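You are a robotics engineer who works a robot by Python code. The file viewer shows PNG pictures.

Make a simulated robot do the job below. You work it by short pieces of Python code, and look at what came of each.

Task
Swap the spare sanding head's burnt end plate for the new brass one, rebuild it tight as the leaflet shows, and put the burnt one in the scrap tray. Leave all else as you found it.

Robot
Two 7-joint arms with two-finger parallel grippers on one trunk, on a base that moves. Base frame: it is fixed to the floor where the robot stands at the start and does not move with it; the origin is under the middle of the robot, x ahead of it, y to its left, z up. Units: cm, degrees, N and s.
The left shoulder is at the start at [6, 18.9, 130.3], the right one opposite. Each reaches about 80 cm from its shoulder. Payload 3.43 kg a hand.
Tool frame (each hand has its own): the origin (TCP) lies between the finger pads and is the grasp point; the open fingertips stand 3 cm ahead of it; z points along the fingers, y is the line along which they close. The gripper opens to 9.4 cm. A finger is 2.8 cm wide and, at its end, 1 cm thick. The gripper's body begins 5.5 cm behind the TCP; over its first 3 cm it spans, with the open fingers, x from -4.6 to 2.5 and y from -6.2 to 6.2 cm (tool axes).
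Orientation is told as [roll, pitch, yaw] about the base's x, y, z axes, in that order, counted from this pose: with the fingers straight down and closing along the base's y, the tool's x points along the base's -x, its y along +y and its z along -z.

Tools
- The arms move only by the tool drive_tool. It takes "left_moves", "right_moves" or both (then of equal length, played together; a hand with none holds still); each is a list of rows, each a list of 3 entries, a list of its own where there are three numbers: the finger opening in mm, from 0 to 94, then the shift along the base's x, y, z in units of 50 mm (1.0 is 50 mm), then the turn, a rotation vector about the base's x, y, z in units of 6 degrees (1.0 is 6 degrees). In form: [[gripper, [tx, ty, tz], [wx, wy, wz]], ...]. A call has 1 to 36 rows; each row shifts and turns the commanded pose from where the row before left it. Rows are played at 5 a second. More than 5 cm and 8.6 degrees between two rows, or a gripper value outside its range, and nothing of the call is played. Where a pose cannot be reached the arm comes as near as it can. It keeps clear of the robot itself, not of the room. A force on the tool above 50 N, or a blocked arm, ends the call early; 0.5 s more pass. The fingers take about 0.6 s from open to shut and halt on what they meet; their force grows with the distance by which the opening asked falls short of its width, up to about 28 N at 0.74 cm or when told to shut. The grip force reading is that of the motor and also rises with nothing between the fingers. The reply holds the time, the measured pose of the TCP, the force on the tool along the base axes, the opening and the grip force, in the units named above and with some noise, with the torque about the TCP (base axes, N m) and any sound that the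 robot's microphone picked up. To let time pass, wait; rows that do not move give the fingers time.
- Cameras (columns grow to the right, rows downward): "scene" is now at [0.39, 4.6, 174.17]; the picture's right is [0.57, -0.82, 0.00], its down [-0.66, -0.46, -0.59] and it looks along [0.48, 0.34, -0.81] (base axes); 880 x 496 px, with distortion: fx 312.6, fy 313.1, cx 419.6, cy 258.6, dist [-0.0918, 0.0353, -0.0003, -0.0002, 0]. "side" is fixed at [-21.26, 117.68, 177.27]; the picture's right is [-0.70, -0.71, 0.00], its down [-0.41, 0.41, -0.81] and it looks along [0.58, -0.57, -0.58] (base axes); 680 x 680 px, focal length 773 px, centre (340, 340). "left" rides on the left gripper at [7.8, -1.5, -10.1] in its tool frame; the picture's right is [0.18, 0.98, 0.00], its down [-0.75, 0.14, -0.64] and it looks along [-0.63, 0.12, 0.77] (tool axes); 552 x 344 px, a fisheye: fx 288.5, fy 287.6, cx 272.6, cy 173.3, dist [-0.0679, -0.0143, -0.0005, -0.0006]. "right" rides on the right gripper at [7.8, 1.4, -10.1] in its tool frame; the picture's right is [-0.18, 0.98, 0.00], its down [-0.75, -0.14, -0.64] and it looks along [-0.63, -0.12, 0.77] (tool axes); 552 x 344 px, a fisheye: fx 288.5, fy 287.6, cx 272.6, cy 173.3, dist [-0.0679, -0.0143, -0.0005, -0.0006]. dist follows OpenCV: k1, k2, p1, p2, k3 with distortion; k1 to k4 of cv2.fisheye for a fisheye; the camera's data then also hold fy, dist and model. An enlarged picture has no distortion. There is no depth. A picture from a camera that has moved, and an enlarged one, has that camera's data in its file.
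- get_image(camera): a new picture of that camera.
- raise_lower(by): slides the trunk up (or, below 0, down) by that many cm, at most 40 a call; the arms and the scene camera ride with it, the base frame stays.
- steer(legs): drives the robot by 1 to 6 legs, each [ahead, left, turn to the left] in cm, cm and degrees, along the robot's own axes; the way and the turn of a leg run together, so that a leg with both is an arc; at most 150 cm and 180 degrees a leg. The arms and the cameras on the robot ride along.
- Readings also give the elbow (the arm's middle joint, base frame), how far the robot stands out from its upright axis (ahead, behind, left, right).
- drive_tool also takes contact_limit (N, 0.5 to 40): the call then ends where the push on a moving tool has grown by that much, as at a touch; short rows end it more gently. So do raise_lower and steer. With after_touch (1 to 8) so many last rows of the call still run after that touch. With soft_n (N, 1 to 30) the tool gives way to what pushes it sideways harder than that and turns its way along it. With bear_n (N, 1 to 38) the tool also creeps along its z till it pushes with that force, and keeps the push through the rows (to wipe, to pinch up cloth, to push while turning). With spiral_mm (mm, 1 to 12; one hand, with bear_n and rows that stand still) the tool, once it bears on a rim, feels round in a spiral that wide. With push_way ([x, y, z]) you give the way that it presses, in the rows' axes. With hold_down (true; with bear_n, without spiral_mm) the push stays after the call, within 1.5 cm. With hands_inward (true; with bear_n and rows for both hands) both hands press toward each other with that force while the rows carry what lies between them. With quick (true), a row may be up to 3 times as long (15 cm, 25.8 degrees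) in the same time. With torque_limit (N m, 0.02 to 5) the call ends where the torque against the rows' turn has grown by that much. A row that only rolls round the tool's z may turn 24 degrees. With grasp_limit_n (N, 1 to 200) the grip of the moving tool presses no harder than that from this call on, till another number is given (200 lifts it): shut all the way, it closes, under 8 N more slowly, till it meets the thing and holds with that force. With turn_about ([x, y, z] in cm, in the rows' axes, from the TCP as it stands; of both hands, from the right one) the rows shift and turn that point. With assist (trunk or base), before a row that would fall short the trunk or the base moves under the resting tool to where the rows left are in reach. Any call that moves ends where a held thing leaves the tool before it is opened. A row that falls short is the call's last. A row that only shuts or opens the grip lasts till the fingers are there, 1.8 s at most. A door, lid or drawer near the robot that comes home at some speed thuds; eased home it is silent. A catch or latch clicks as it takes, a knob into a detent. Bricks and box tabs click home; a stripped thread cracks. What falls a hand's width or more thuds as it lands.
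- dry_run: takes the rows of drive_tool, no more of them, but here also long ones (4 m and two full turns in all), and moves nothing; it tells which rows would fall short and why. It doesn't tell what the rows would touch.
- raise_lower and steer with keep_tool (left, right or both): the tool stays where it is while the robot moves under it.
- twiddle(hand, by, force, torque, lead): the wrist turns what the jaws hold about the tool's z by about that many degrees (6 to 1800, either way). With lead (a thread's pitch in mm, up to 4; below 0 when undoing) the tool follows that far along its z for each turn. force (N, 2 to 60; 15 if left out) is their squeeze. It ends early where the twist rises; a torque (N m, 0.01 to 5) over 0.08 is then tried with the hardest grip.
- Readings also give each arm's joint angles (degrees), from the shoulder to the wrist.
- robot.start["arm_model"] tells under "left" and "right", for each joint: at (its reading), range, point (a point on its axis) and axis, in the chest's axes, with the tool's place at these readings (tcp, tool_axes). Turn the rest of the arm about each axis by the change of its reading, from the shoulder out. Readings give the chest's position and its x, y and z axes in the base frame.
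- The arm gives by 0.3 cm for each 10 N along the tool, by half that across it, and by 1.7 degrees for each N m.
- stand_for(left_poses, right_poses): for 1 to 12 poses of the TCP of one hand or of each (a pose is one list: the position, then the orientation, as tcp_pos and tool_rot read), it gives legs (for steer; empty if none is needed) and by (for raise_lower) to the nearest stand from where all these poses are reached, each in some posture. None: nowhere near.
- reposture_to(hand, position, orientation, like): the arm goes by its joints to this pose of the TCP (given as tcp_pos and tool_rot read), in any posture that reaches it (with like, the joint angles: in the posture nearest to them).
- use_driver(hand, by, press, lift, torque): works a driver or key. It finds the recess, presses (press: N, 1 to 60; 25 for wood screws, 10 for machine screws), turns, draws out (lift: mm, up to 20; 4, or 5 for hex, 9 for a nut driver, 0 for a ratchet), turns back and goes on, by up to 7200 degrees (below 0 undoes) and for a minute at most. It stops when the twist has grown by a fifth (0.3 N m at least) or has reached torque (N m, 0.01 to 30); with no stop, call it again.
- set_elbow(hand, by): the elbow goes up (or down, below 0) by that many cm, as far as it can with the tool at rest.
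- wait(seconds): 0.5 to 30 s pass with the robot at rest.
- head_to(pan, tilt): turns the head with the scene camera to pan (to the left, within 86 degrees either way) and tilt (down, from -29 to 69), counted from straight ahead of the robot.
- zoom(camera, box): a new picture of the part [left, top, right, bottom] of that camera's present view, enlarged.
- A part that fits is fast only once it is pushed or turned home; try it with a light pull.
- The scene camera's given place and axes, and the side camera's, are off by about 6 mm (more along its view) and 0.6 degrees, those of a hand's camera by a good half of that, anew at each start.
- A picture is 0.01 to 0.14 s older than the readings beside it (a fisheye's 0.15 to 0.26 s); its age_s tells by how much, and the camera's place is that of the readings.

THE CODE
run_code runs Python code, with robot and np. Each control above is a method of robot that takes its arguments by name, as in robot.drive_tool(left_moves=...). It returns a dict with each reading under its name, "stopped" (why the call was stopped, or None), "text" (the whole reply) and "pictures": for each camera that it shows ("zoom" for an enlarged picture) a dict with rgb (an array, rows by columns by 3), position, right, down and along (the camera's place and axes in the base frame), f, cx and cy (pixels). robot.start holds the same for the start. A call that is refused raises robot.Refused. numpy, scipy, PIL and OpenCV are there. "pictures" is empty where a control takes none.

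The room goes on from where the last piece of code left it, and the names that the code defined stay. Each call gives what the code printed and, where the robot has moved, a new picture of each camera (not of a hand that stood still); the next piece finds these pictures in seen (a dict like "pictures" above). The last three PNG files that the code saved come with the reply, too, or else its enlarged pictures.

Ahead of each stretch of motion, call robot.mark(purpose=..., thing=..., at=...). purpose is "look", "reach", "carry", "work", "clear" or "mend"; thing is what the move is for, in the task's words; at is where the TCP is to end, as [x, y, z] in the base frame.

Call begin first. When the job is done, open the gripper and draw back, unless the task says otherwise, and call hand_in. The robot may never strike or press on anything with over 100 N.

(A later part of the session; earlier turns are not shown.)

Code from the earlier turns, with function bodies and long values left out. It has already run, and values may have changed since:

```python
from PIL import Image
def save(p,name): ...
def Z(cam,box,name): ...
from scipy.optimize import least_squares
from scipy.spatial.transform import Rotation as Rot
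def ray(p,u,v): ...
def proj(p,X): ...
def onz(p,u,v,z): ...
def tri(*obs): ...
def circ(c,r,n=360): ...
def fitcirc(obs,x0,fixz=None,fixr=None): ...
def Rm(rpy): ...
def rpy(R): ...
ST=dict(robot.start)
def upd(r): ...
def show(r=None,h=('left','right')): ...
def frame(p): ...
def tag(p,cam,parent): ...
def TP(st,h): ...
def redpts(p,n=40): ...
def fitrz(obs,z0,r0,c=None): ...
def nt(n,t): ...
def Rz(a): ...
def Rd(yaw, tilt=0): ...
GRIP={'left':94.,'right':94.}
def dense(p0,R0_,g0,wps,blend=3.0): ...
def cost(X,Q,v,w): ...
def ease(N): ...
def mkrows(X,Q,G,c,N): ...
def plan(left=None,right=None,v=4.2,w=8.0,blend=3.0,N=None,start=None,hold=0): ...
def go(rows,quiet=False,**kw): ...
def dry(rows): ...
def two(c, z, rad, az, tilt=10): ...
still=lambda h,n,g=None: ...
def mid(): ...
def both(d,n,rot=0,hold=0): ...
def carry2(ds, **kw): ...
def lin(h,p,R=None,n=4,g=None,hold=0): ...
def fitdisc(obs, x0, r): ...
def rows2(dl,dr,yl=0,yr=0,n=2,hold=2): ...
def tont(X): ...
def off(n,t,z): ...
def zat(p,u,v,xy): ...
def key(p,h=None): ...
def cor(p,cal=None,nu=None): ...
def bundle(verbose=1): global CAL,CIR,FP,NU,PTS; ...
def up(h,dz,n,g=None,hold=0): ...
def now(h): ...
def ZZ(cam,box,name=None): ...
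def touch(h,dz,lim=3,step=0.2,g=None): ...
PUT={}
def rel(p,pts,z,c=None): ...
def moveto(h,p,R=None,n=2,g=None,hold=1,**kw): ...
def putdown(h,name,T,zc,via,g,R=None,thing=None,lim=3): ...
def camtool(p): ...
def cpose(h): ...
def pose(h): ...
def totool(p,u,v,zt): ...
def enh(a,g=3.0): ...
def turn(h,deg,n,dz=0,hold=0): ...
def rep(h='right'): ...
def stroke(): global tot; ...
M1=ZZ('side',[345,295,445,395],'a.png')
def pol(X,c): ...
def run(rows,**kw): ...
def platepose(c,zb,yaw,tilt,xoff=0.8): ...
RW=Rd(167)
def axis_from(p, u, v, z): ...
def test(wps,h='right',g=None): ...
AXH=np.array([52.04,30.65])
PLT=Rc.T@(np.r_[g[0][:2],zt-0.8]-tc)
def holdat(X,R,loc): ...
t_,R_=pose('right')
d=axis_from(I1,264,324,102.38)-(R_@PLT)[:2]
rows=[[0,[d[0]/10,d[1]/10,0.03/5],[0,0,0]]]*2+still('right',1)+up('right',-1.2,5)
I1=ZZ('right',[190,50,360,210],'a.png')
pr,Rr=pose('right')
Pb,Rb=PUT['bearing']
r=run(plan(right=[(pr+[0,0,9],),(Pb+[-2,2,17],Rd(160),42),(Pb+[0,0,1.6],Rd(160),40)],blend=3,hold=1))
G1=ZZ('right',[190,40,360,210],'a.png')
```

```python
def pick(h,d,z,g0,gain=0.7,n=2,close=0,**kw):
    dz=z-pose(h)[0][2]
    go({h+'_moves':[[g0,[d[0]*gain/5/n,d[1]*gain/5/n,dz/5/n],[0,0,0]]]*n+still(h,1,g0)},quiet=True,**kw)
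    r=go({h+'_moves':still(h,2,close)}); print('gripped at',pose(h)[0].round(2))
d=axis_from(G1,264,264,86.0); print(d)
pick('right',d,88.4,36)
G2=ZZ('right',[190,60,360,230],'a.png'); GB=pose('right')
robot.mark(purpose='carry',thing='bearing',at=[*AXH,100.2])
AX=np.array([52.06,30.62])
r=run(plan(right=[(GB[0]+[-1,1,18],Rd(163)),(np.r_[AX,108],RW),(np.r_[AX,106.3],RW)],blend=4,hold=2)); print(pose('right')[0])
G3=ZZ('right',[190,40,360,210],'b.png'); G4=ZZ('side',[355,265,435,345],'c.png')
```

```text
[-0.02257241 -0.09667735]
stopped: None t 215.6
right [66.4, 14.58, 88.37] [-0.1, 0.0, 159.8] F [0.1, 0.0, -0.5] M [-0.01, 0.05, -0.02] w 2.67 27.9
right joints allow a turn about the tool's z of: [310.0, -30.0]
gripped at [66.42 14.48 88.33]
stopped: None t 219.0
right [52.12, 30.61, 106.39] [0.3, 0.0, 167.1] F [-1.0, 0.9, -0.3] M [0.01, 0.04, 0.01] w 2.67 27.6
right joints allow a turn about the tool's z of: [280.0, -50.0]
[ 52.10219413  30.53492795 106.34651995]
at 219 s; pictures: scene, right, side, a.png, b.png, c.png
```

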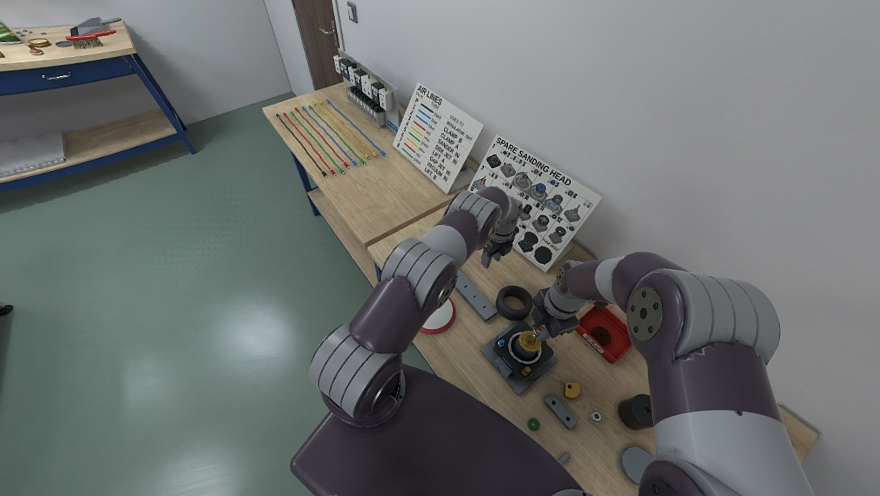

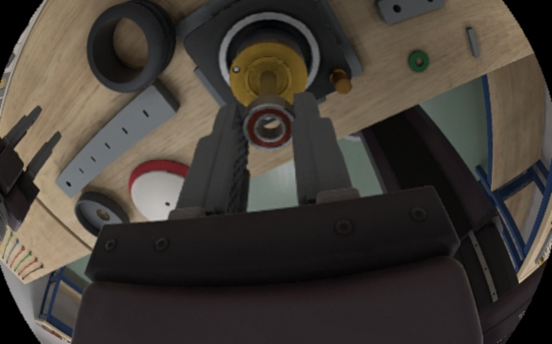

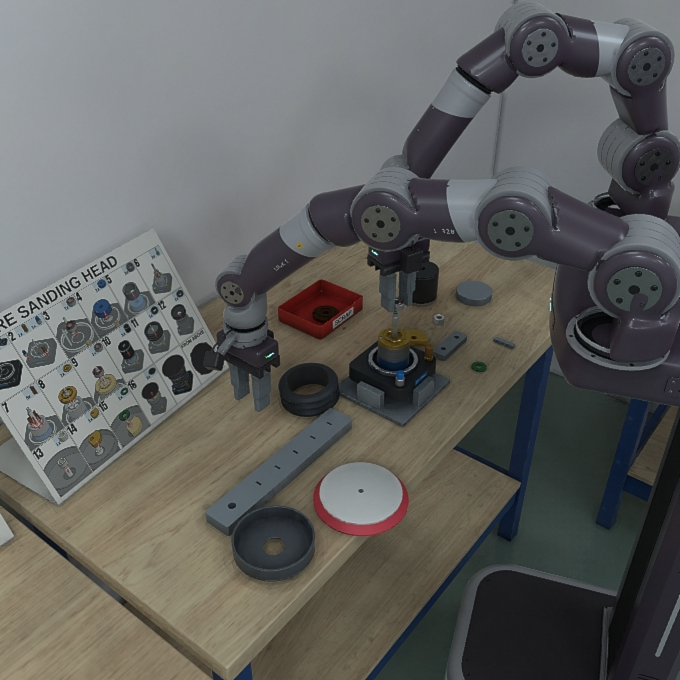

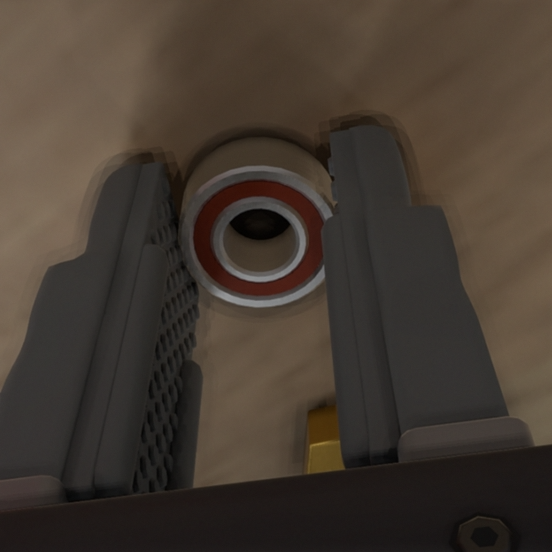

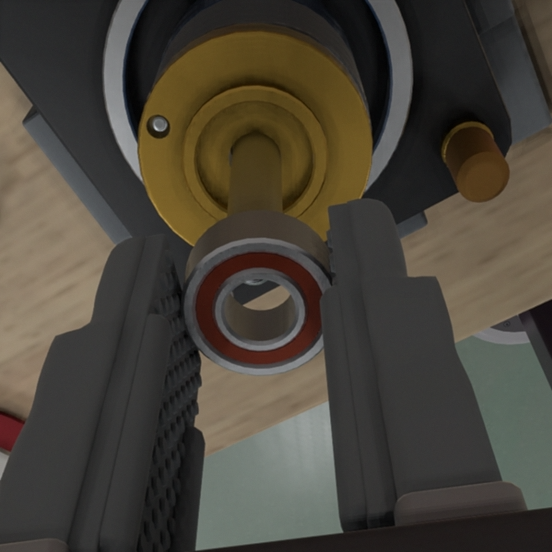

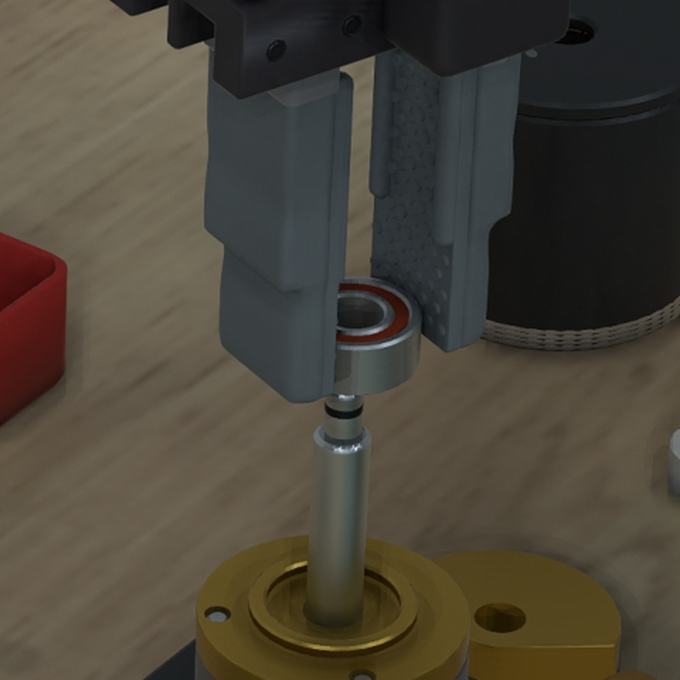

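```python
def ellc(p,pts,z):
    return fitcirc([(cor(p),pts)],[*onz(cor(p),*np.mean(pts,0),z)[:2],z,1.],fixz=z)[0]
tc,Rc=camtool(G3); dzc=tc[2]-pose('right')[0][2]
b=ellc(G3,[(214,310),(228,277),(260,267),(292,279),(304,310),(290,341),(260,351),(228,340)],tc[2]-2.33)
a=ellc(G3,[(184,160),(205,108),(256,90),(306,108),(327,160),(312,200),(200,203)],97.05+dzc)
print(b,a,a[:2]-b[:2],Rc.T@(b[:3]-tc))
d=(a-b)[:2]
rows=[[0,[d[0]*.8/5,d[1]*.8/5,-.3/5],[0,0,0]]]+up('right',-1.1,3,hold=1)
r=go(dict(right_moves=rows),contact_limit=5); print(pose('right')[0])
G5=ZZ('right',[220,80,320,180],'b.png'); G6=ZZ('side',[355,265,435,345],'c.png')
```

```text
[ 52.04  30.48 103.97   0.84] [52.05 30.61 97.01  1.73] [0.01 0.13] [-0.04837909 -0.01801617  2.33297797]
stopped: None t 220.2
right [52.31, 30.66, 104.96] [0.3, 0.0, 167.1] F [-0.6, 0.2, -0.6] M [-0.02, 0.0, -0.01] w 2.67 28.1
right joints allow a turn about the tool's z of: [280.0, -50.0]
[ 52.3292272   30.55894287 104.92143243]
at 220 s; pictures: scene, right, side, b.png, c.png
```

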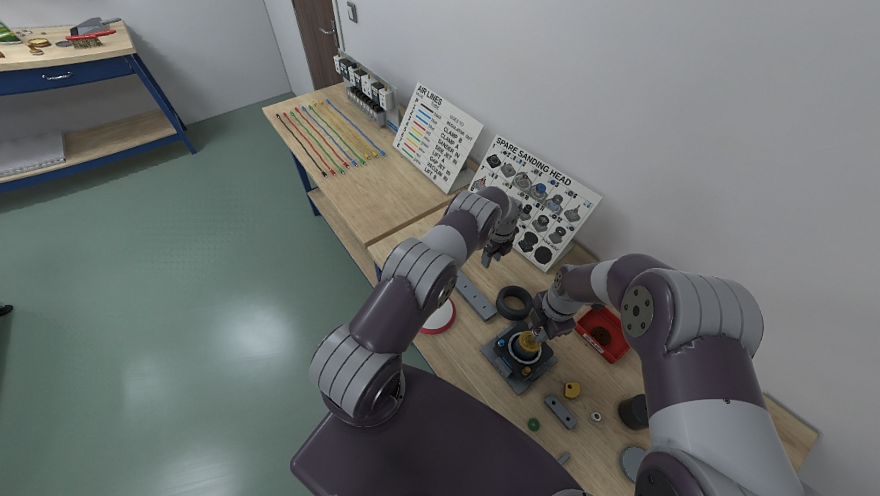

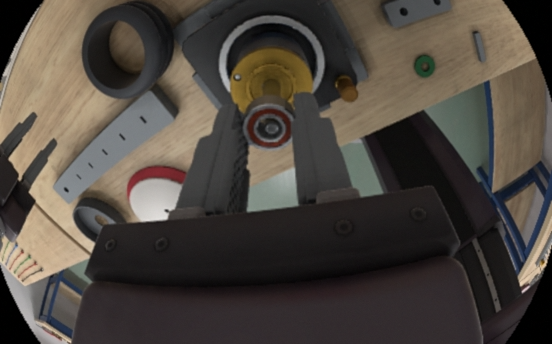

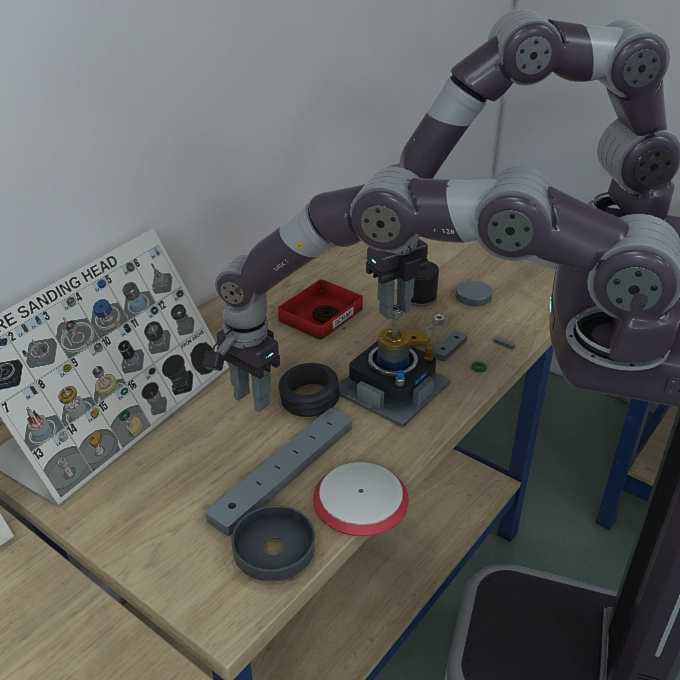

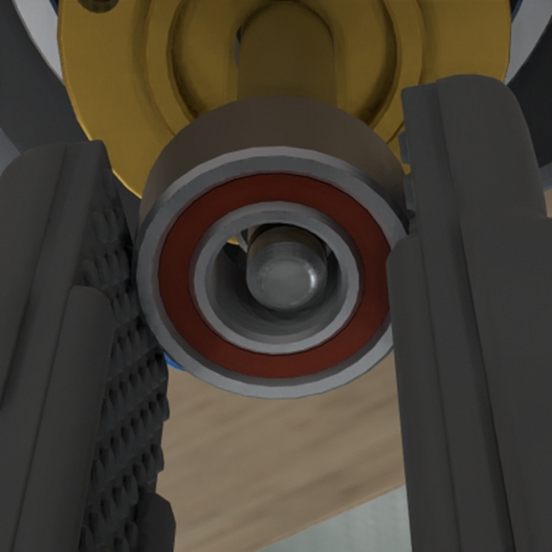

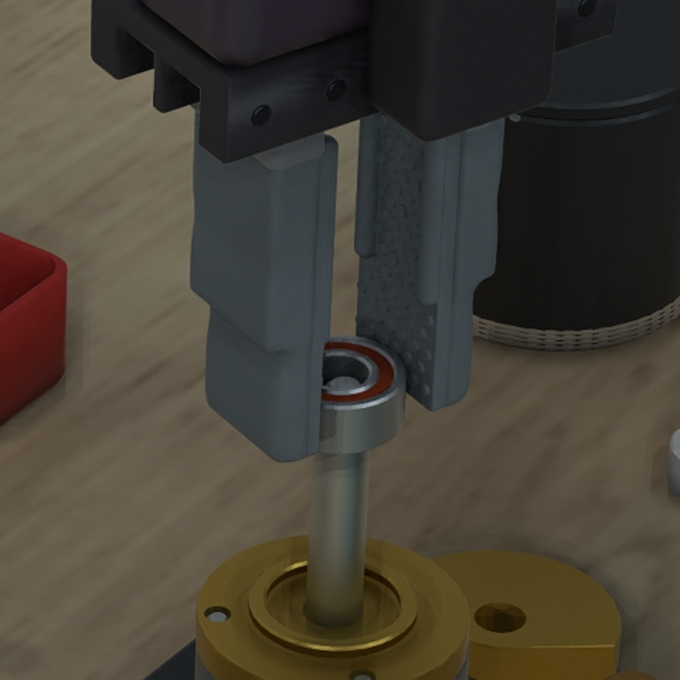

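```python
def off_in_bore(p,tip_uv,top_uv,ztool,ztip=102.38):
    tc,Rc=camtool(p); h=p['cam']; dzc=tc[2]-pose(h)[0][2]
    return (onz(cor(p),*tip_uv,ztip+dzc)-onz(cor(p),*top_uv,tc[2]-ztool))[:2]
d=off_in_bore(G5,(288,276),(276,277),2.33); print(d)
def slide(h,d,zend,lim=6,gain=0.8,step=0.3,far=0.6):
    z=pose(h)[0][2]; rows=[[GRIP[h],[d[0]*gain/5,d[1]*gain/5,-.1/5],[0,0,0]]]+still(h,1)+up(h,-0.9,3)
    rest=z-1.0-zend
    if rest>1.0: rows+=up(h,-(rest-0.8),int(np.ceil((rest-0.8)/far))); rest=0.8
    if rest>0: rows+=up(h,-rest,int(np.ceil(rest/step)))
    r=go({h+'_moves':rows+still(h,1)},contact_limit=lim); print(pose(h)[0].round(2)); return r
r=slide('right',d,99.8,7)
G7=ZZ('side',[345,295,445,395],'c.png')
```

```text
[-0.15211802 -0.06022447]
stopped: stopped in row 15 (right hand): the force on the tool changed by as much as was asked; the commanded pose now lies on the row's line, as far along as the tool got t 223.9
right [52.15, 30.65, 100.23] [0.3, 0.0, 167.0] F [0.4, 0.6, -0.6] M [0.0, 0.01, 0.01] w 2.67 28.2
right joints allow a turn about the tool's z of: [280.0, -50.0]
stopped in row 15 (right hand): the force on the tool changed by as much as was asked; the commanded pose now lies on the row's line, as far along as the tool got
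[ 52.14  30.55 100.18]
at 224 s; pictures: scene, right, side, c.png
```

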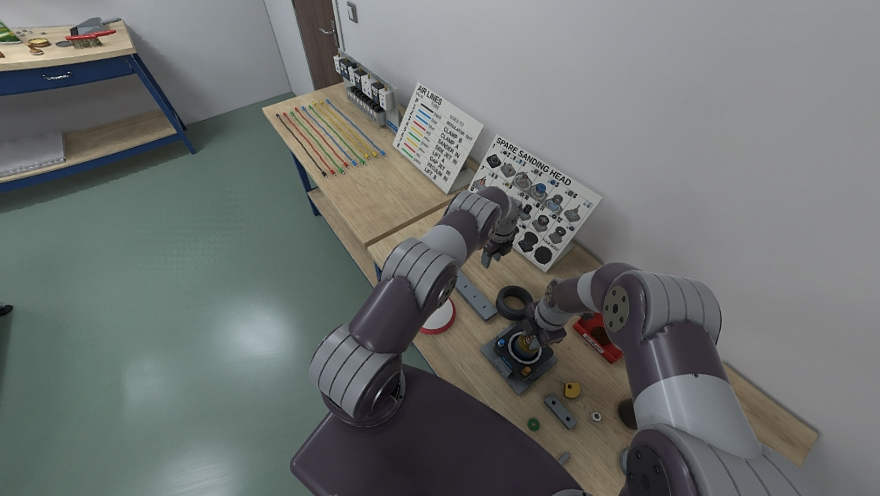

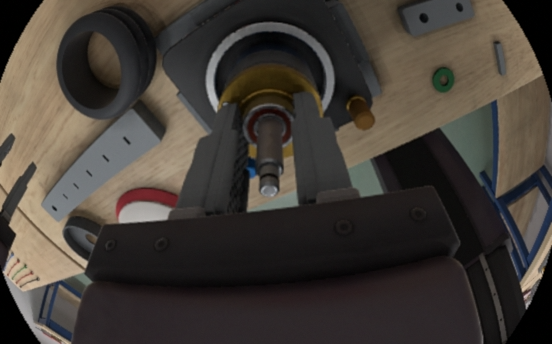

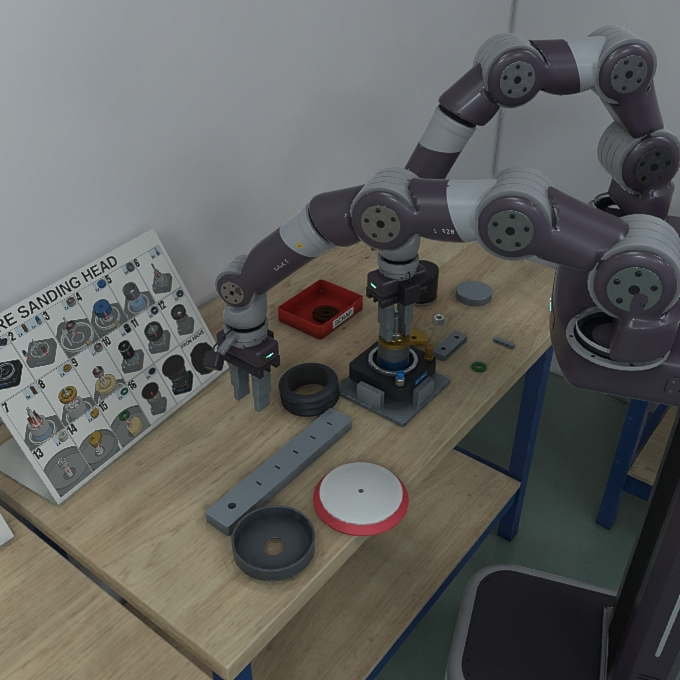

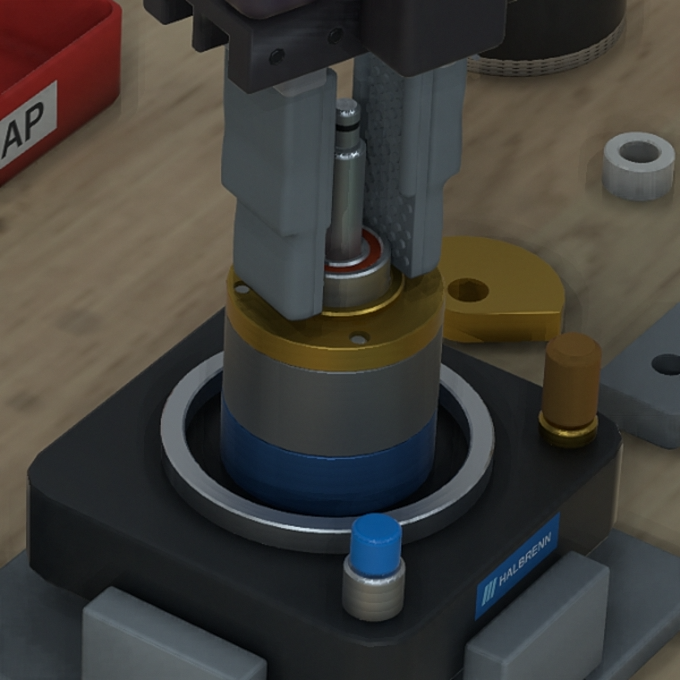

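```python
robot.mark(purpose='clear',thing='bearing',at=np.r_[AX,106.5].round(1).tolist())
go(dict(right_moves=still('right',2,42)),quiet=True)
pr=pose('right')[0]; Ph,Rh=PUT['housing']
robot.mark(purpose='reach',thing='housing',at=Ph.round(1).tolist())
r=run(plan(right=[(pr+[0,0,8],),(Ph+[-1,2,12],Rd(160),90),(Ph+[0,0,4.3],Rd(160),90)],blend=3,hold=1)); print(pose('right')[0],Ph)
G1=ZZ('right',[160,10,390,220],'a.png'); M10=ZZ('side',[345,295,445,395])
Image.fromarray(np.hstack([M1['rgb'],M10['rgb']])).save('b.png')
```

```text
stopped: None t 228.4
right [68.94, 2.6, 96.68] [-0.3, 0.0, 160.2] F [0.0, -0.4, -0.1] M [-0.04, 0.0, -0.01] w 8.98 0.0
right joints allow a turn about the tool's z of: [330.0, -10.0]
[68.91525131  2.53530402 96.65490887] [69.08019989  2.67320804 92.37592781]
at 228 s; pictures: scene, right, side, a.png, b.png
```

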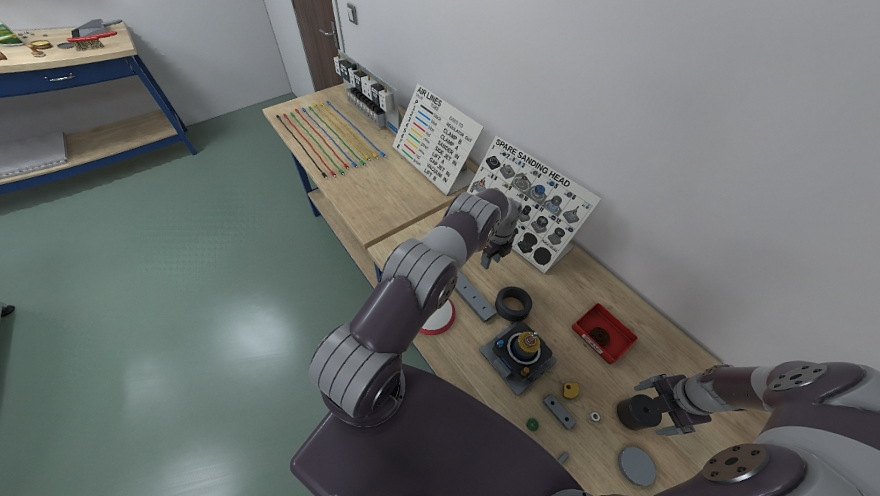

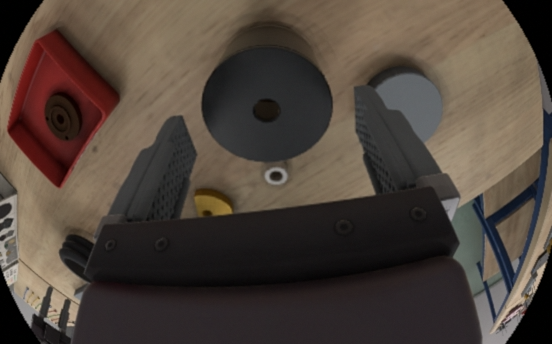

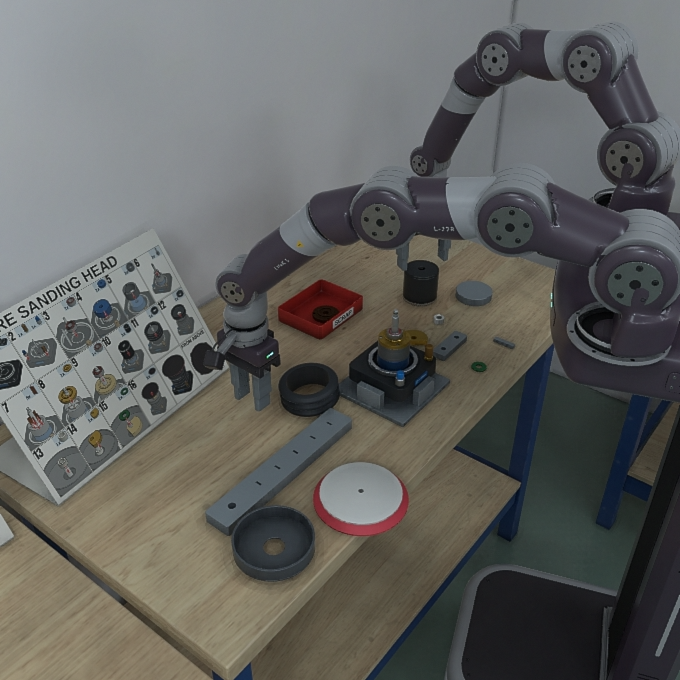

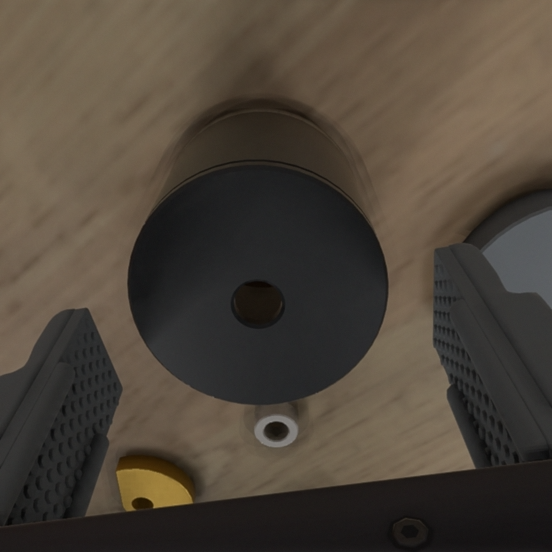

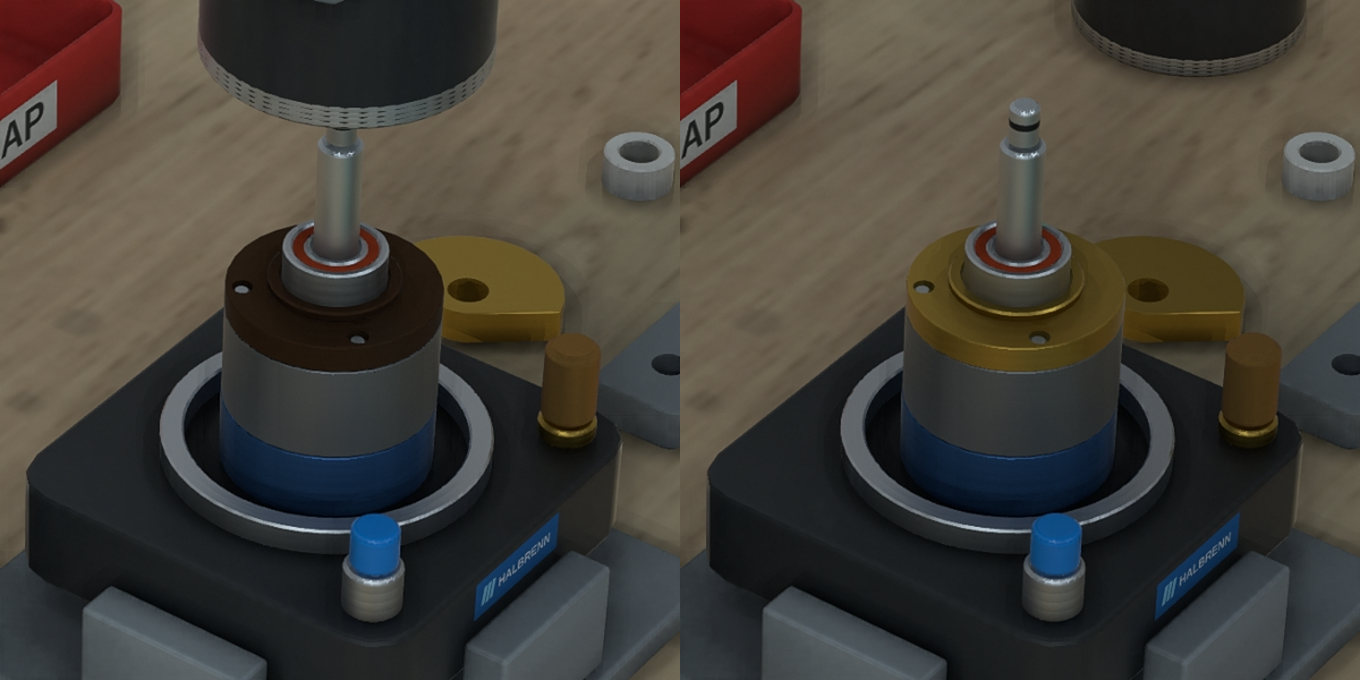

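```python
d=axis_from(G1,258,304,92.35); print(d)
pick('right',d,92.4,86,gain=0.7,n=3)
G2=ZZ('right',[150,20,400,230],'a.png'); GH=pose('right')
robot.mark(purpose='carry',thing='housing',at=[*AX,99.1])
RH=Rd(205)
r=run(plan(right=[(GH[0]+[0,1,14],Rd(160)),(np.r_[AX+[6,-8],112.5],Rd(180)),(np.r_[AX,112],RH),(np.r_[AX,105.2],RH)],blend=3,hold=2,v=3.6)); print(pose('right')[0])
G3=ZZ('right',[150,20,400,230],'b.png'); G4=ZZ('side',[335,275,459,399],'c.png')
```

```text
[0.07753732 0.19143951]
stopped: None t 230.2
right [69.01, 3.02, 92.37] [-0.6, -0.2, 160.1] F [0.5, 0.3, -0.1] M [0.24, -0.02, -0.03] w 7.77 28.1
right joints allow a turn about the tool's z of: [330.0, -10.0]
gripped at [68.99  2.84 92.29]
stopped: None t 234.8
right [52.07, 30.64, 105.34] [0.4, 0.5, -155.3] F [0.7, 0.1, -4.5] M [0.03, 0.03, 0.02] w 7.77 28.3
right joints allow a turn about the tool's z of: [320.0, -20.0]
[ 52.12034027  30.61397593 105.29123402]
at 235 s; pictures: scene, right, side, a.png, b.png, c.png
```

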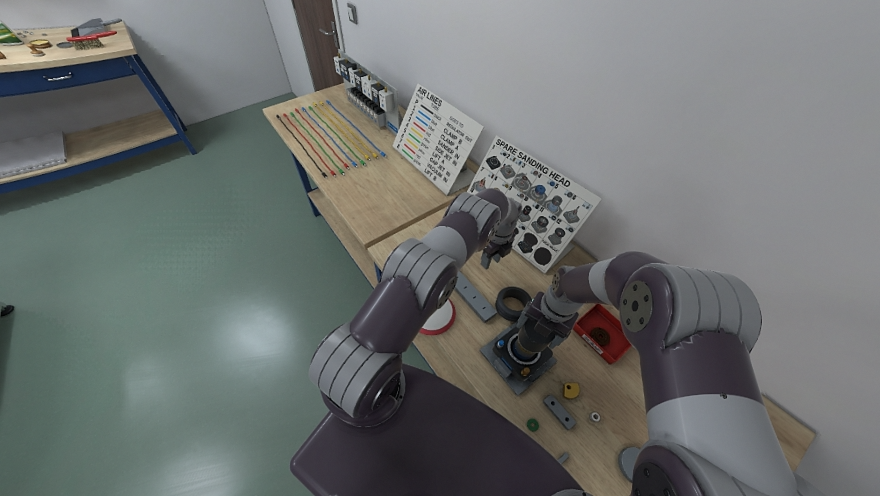

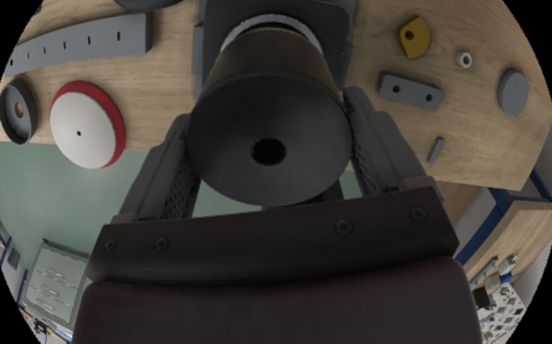

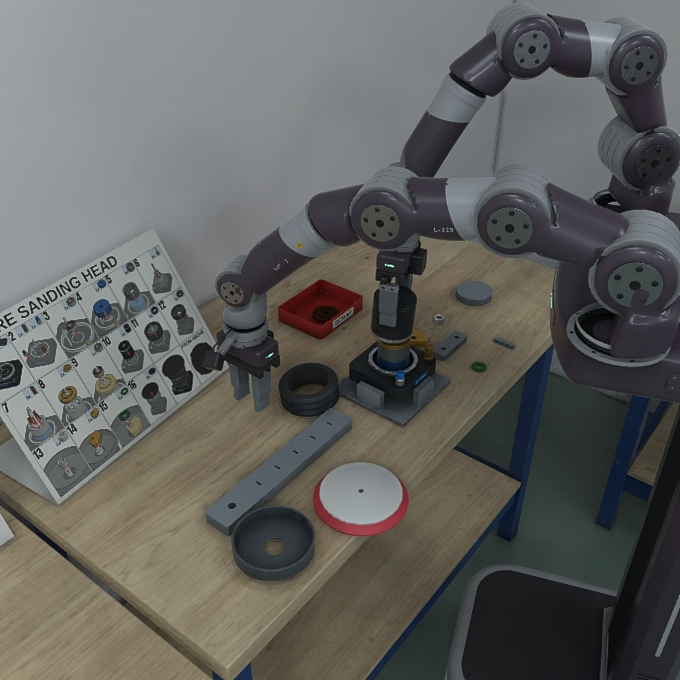

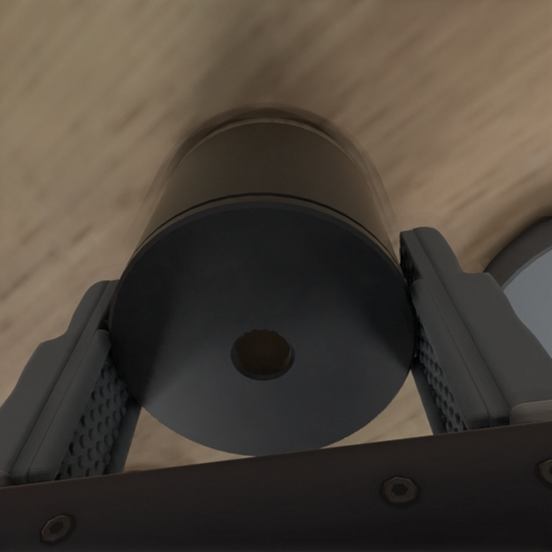

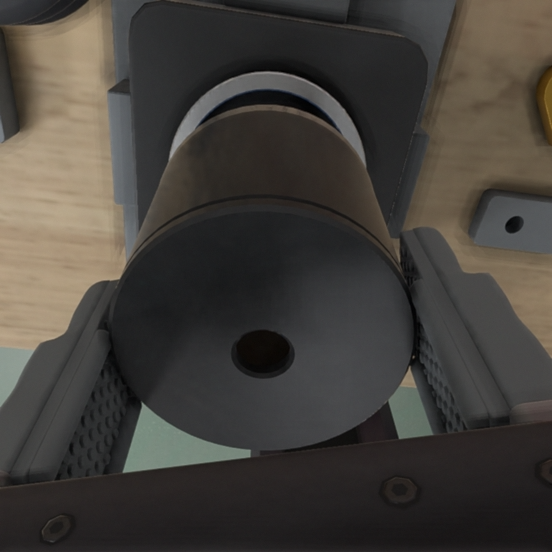

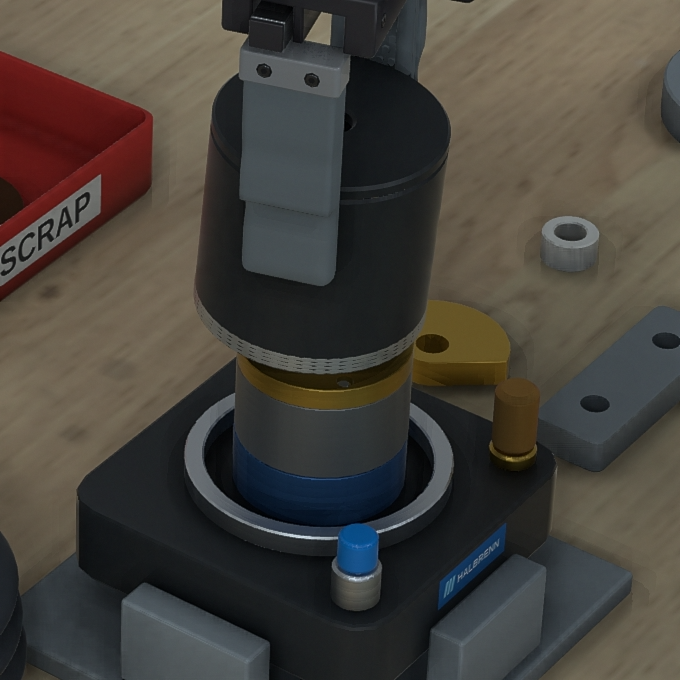

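```python
def fitcyl(obs,x0,r,L):
    def res(x):
        n=np.array([x[3],x[4],1]); n/=np.linalg.norm(n); out=[]
        for p,top,bot in obs:
            q=cor(p)
            for pts,c in((top,x[:3]),(bot,x[:3]-n*L)):
                for u,v in pts:
                    o,d=ray(q,u,v); X=o+d*((c-o)@n)/(d@n); out.append(np.linalg.norm(X-c)-r)
        return np.array(out)
    s=least_squares(res,list(x0)+[0,0]); n=np.array([s.x[3],s.x[4],1]); n/=np.linalg.norm(n)
    return s.x[:3],n,round(float(np.sqrt(np.mean(s.fun**2))),3)
oh=(G3,[(113,330),(135,262),(195,218),(262,207),(330,218),(390,262),(412,330),(380,408),(320,440),(262,449),(190,434),(143,400)],[(215,116),(240,107),(268,104),(300,108),(325,120)])
os_=(G4,[(212,118),(225,85),(420,84),(450,133),(435,166),(390,186),(350,189),(228,154)],[(195,305),(215,343),(260,368),(310,375),(370,366),(410,345)])
print(fitcyl([(G2,[(113,330),(135,258),(195,212),(262,200),(330,212),(390,258),(412,330),(380,412),(320,447),(262,456),(190,440),(143,404)],[(225,130),(245,122),(268,120),(300,124),(320,135)])],[69,2.8,92.3],3.77,7.35))
for ob in([oh],[os_],[oh,os_]):
    c,n,e=fitcyl(ob,[52,30.6,105.3],3.77,7.35); print(c.round(2),np.degrees(n[:2]).round(1),e,'bottom',(c-7.35*n).round(2))
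print(pose('right')[0],pose('right')[1][:,0])
```

```text
(array([69.07507145,  2.62253069, 92.07990568]), array([ 0.01544074, -0.00469596,  0.99986976]), 0.034)
[ 52.25  30.62 105.09] [-4.2 -0.3] 0.033 bottom [52.79 30.66 97.76]
[ 52.4   30.6  105.02] [-4.2 -0.3] 0.08 bottom [52.94 30.63 97.69]
[ 52.28  30.67 105.11] [-4.1 -0.2] 0.068 bottom [52.81 30.7  97.78]
[ 52.12034027  30.61397593 105.29123402] [0.90830623 0.41824886 0.00690581]
at 235 s; pictures: none, as the robot has not moved
```

```python
c,n,e=fitcyl([oh,os_],[52,30.6,105.3],3.77,7.35)
ax=np.cross(n,[0,0,1]); Q=Rot.from_rotvec(ax/np.linalg.norm(ax)*np.arcsin(np.linalg.norm(ax))).as_matrix()
t_,R_=pose('right'); HL=R_.T@(c-t_); Rn=Q@R_
Pn=np.r_[[52.08,30.65],104.6]-Rn@HL
r=moveto('right',Pn,Rn,3,hold=2); print(pose('right')[0],Pn)
r=go(dict(right_moves=up('right',103.2-pose('right')[0][2],3,hold=1)),contact_limit=5); print(pose('right')[0])
G3=ZZ('right',[150,20,400,230],'b.png'); G4=ZZ('side',[335,275,459,399],'c.png')
```

```text
stopped: None t 235.9
right [51.98, 30.74, 104.82] [-1.1, -3.2, -155.2] F [-0.9, 0.7, -3.5] M [0.03, 0.04, -0.05] w 7.77 28.0
right joints allow a turn about the tool's z of: [330.0, -10.0]
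[ 51.99405109  30.68566031 104.779916  ] [ 51.92898305  30.59685998 104.78771123]
stopped: stopped in row 3 (right hand): the force on the tool changed by as much as was asked; the commanded pose now lies on the row's line, as far along as the tool got t 237.1
right [51.93, 30.8, 104.15] [-1.1, -3.2, -155.2] F [-0.5, -0.7, -3.5] M [-0.02, 0.01, 0.0] w 7.77 28.3
right joints allow a turn about the tool's z of: [330.0, -10.0]
stopped in row 3 (right hand): the force on the tool changed by as much as was asked; the commanded pose now lies on the row's line, as far along as the tool got
[ 51.97837894  30.66900968 104.08624872]
at 237 s; pictures: scene, right, side, b.png, c.png
```

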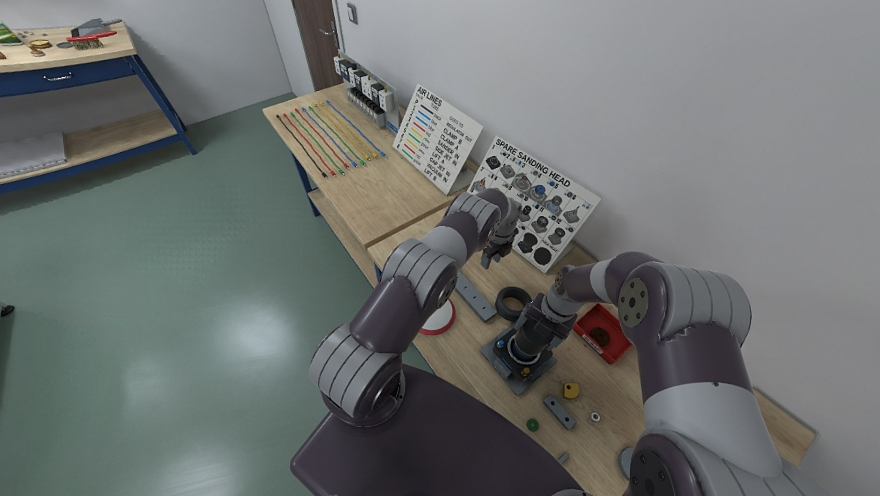

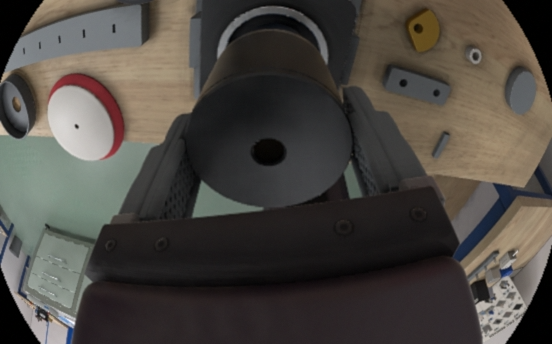

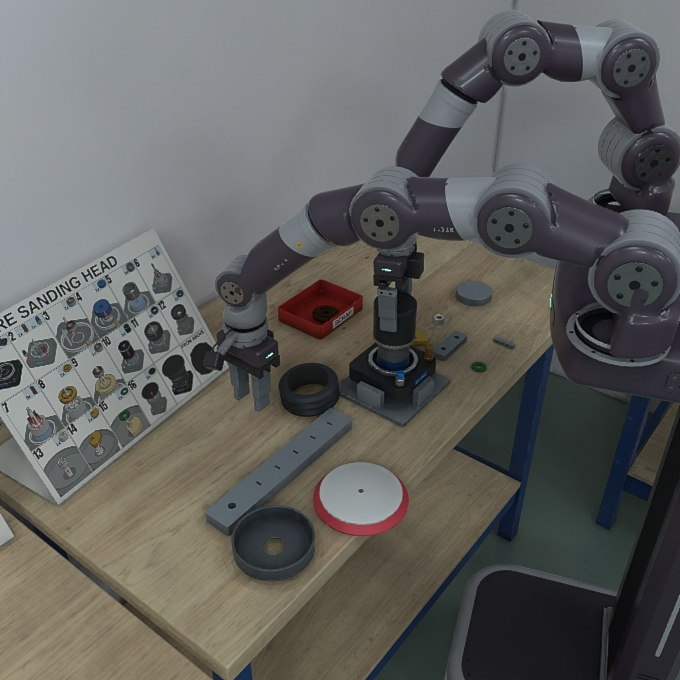

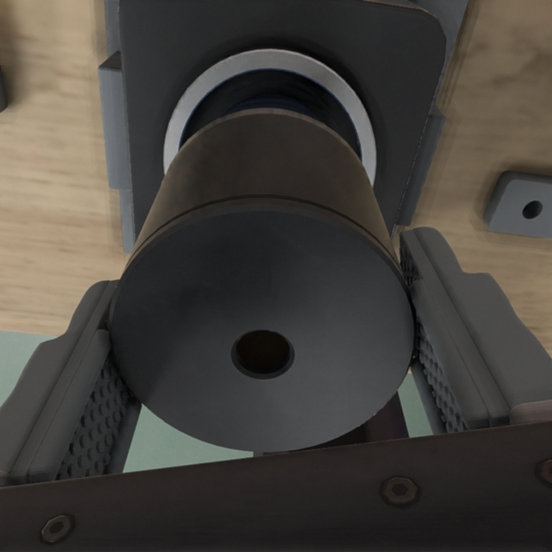

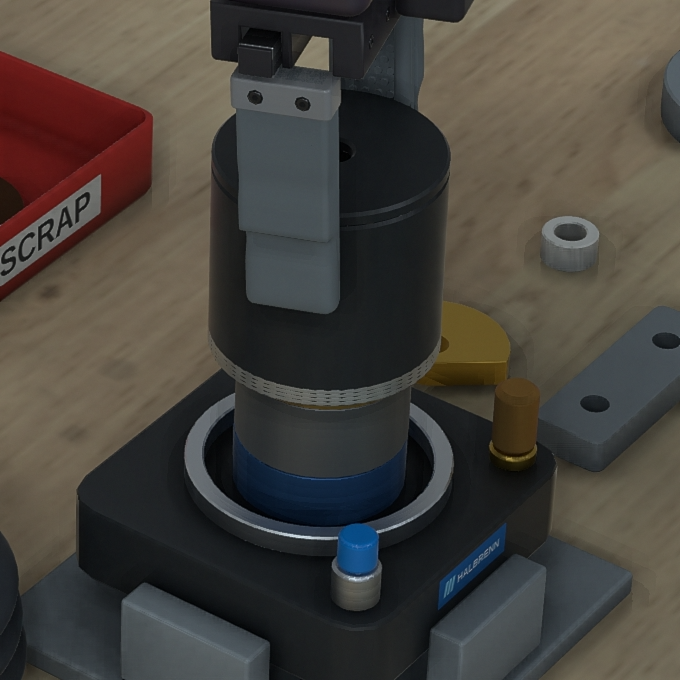

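```python
G5=ZZ('scene',[495,315,565,375],'a.png'); G6=ZZ('side',[362,320,426,384],'b.png'); G7=ZZ('right',[205,0,335,110],'c.png')
```

```text
at 237 s; pictures: a.png, b.png, c.png
```

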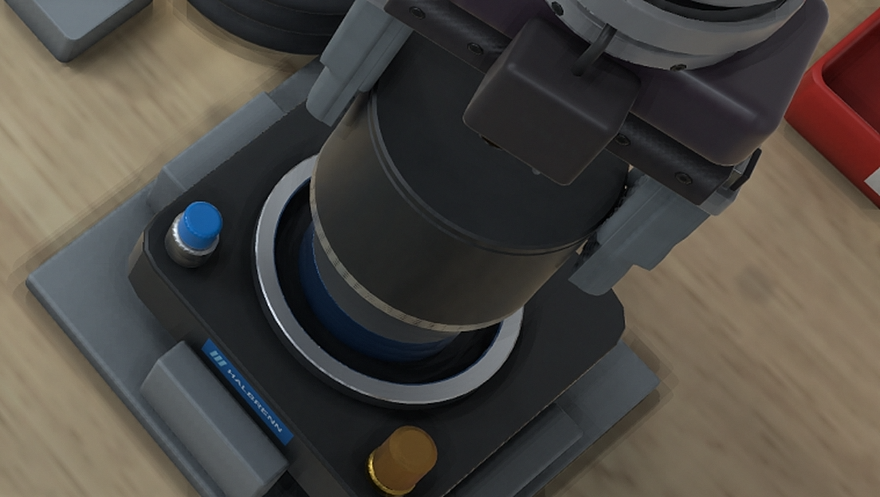

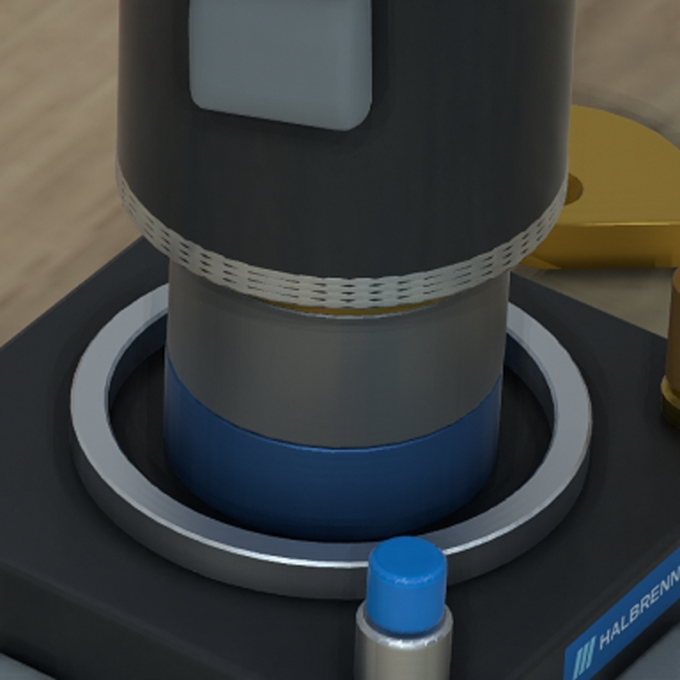

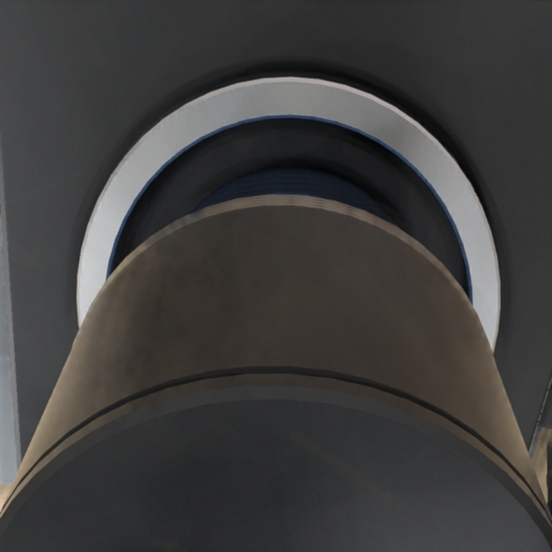

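```python
rim={'scene':(G5,[(311,205),(318,240),(345,282),(385,314),(430,330),(470,331),(495,322)]),'side':(G6,[(119,195),(150,243),(200,277),(270,301),(345,308),(420,302),(490,279),(540,244),(564,205)]),'hand':(G7,[(200,209),(240,198),(283,194),(330,198),(380,215)])}
ring={'scene':(G5,[(256,240),(268,198),(300,165),(262,290),(300,352),(360,393),(420,404),(480,385),(515,340)]),'side':(G6,[(72,410),(95,340),(150,296),(100,478),(180,535),(300,565),(500,535),(570,470),(590,420),(565,350)]),'hand':(G7,[(78,300),(100,200),(170,112),(285,77),(400,110),(470,190),(499,300)])}
for k in rim:
    a=fitcirc([(cor(rim[k][0]),rim[k][1])],[52,30.6,96.8,3.76],fixz=96.8,fixr=3.76); b=fitcirc([(cor(ring[k][0]),ring[k][1])],[52,30.6,91.95,4.48],fixz=91.95,fixr=4.48)
    print(k,a,b,(a[0]-b[0])[:2])
print(fitcirc([(cor(p),q) for p,q in rim.values()],[52,30.6,96.8,3.76]),fitcirc([(cor(p),q) for p,q in ring.values()],[52,30.6,91.95,4.48]))
```

```text
scene (array([52.  , 30.75, 96.8 ,  3.76]), 0.02) (array([52.05, 30.64, 91.95,  4.48]), 0.021) [-0.05  0.11]
side (array([52.1 , 30.75, 96.8 ,  3.76]), 0.027) (array([52.07, 30.75, 91.95,  4.48]), 0.044) [0.03 0.  ]
hand (array([52.12, 30.54, 96.8 ,  3.76]), 0.007) (array([52.06, 30.52, 91.95,  4.48]), 0.037) [0.06 0.02]
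(array([52.05, 30.75, 96.86,  3.8 ]), 0.041) (array([52.11, 30.62, 91.84,  4.45]), 0.058)
at 237 s; pictures: none, as the robot has not moved
```

```python
rows=[[0,[.04/5,-.13/5,.04/5],[0,0,0]]]+still('right',1)+up('right',-1.0,5,hold=1)
r=go(dict(right_moves=rows),contact_limit=6); print(pose('right')[0])
G3=ZZ('right',[150,20,400,230],'b.png'); G4=ZZ('side',[335,275,459,399],'c.png')
```

```text
stopped: None t 238.8
right [52.13, 30.72, 103.22] [-1.2, -3.5, -155.0] F [-0.8, 0.8, -4.2] M [-0.01, 0.01, 0.01] w 7.77 27.6
right joints allow a turn about the tool's z of: [330.0, -10.0]
[ 52.17857054  30.56627788 103.25405485]
at 239 s; pictures: scene, right, side, b.png, c.png
```

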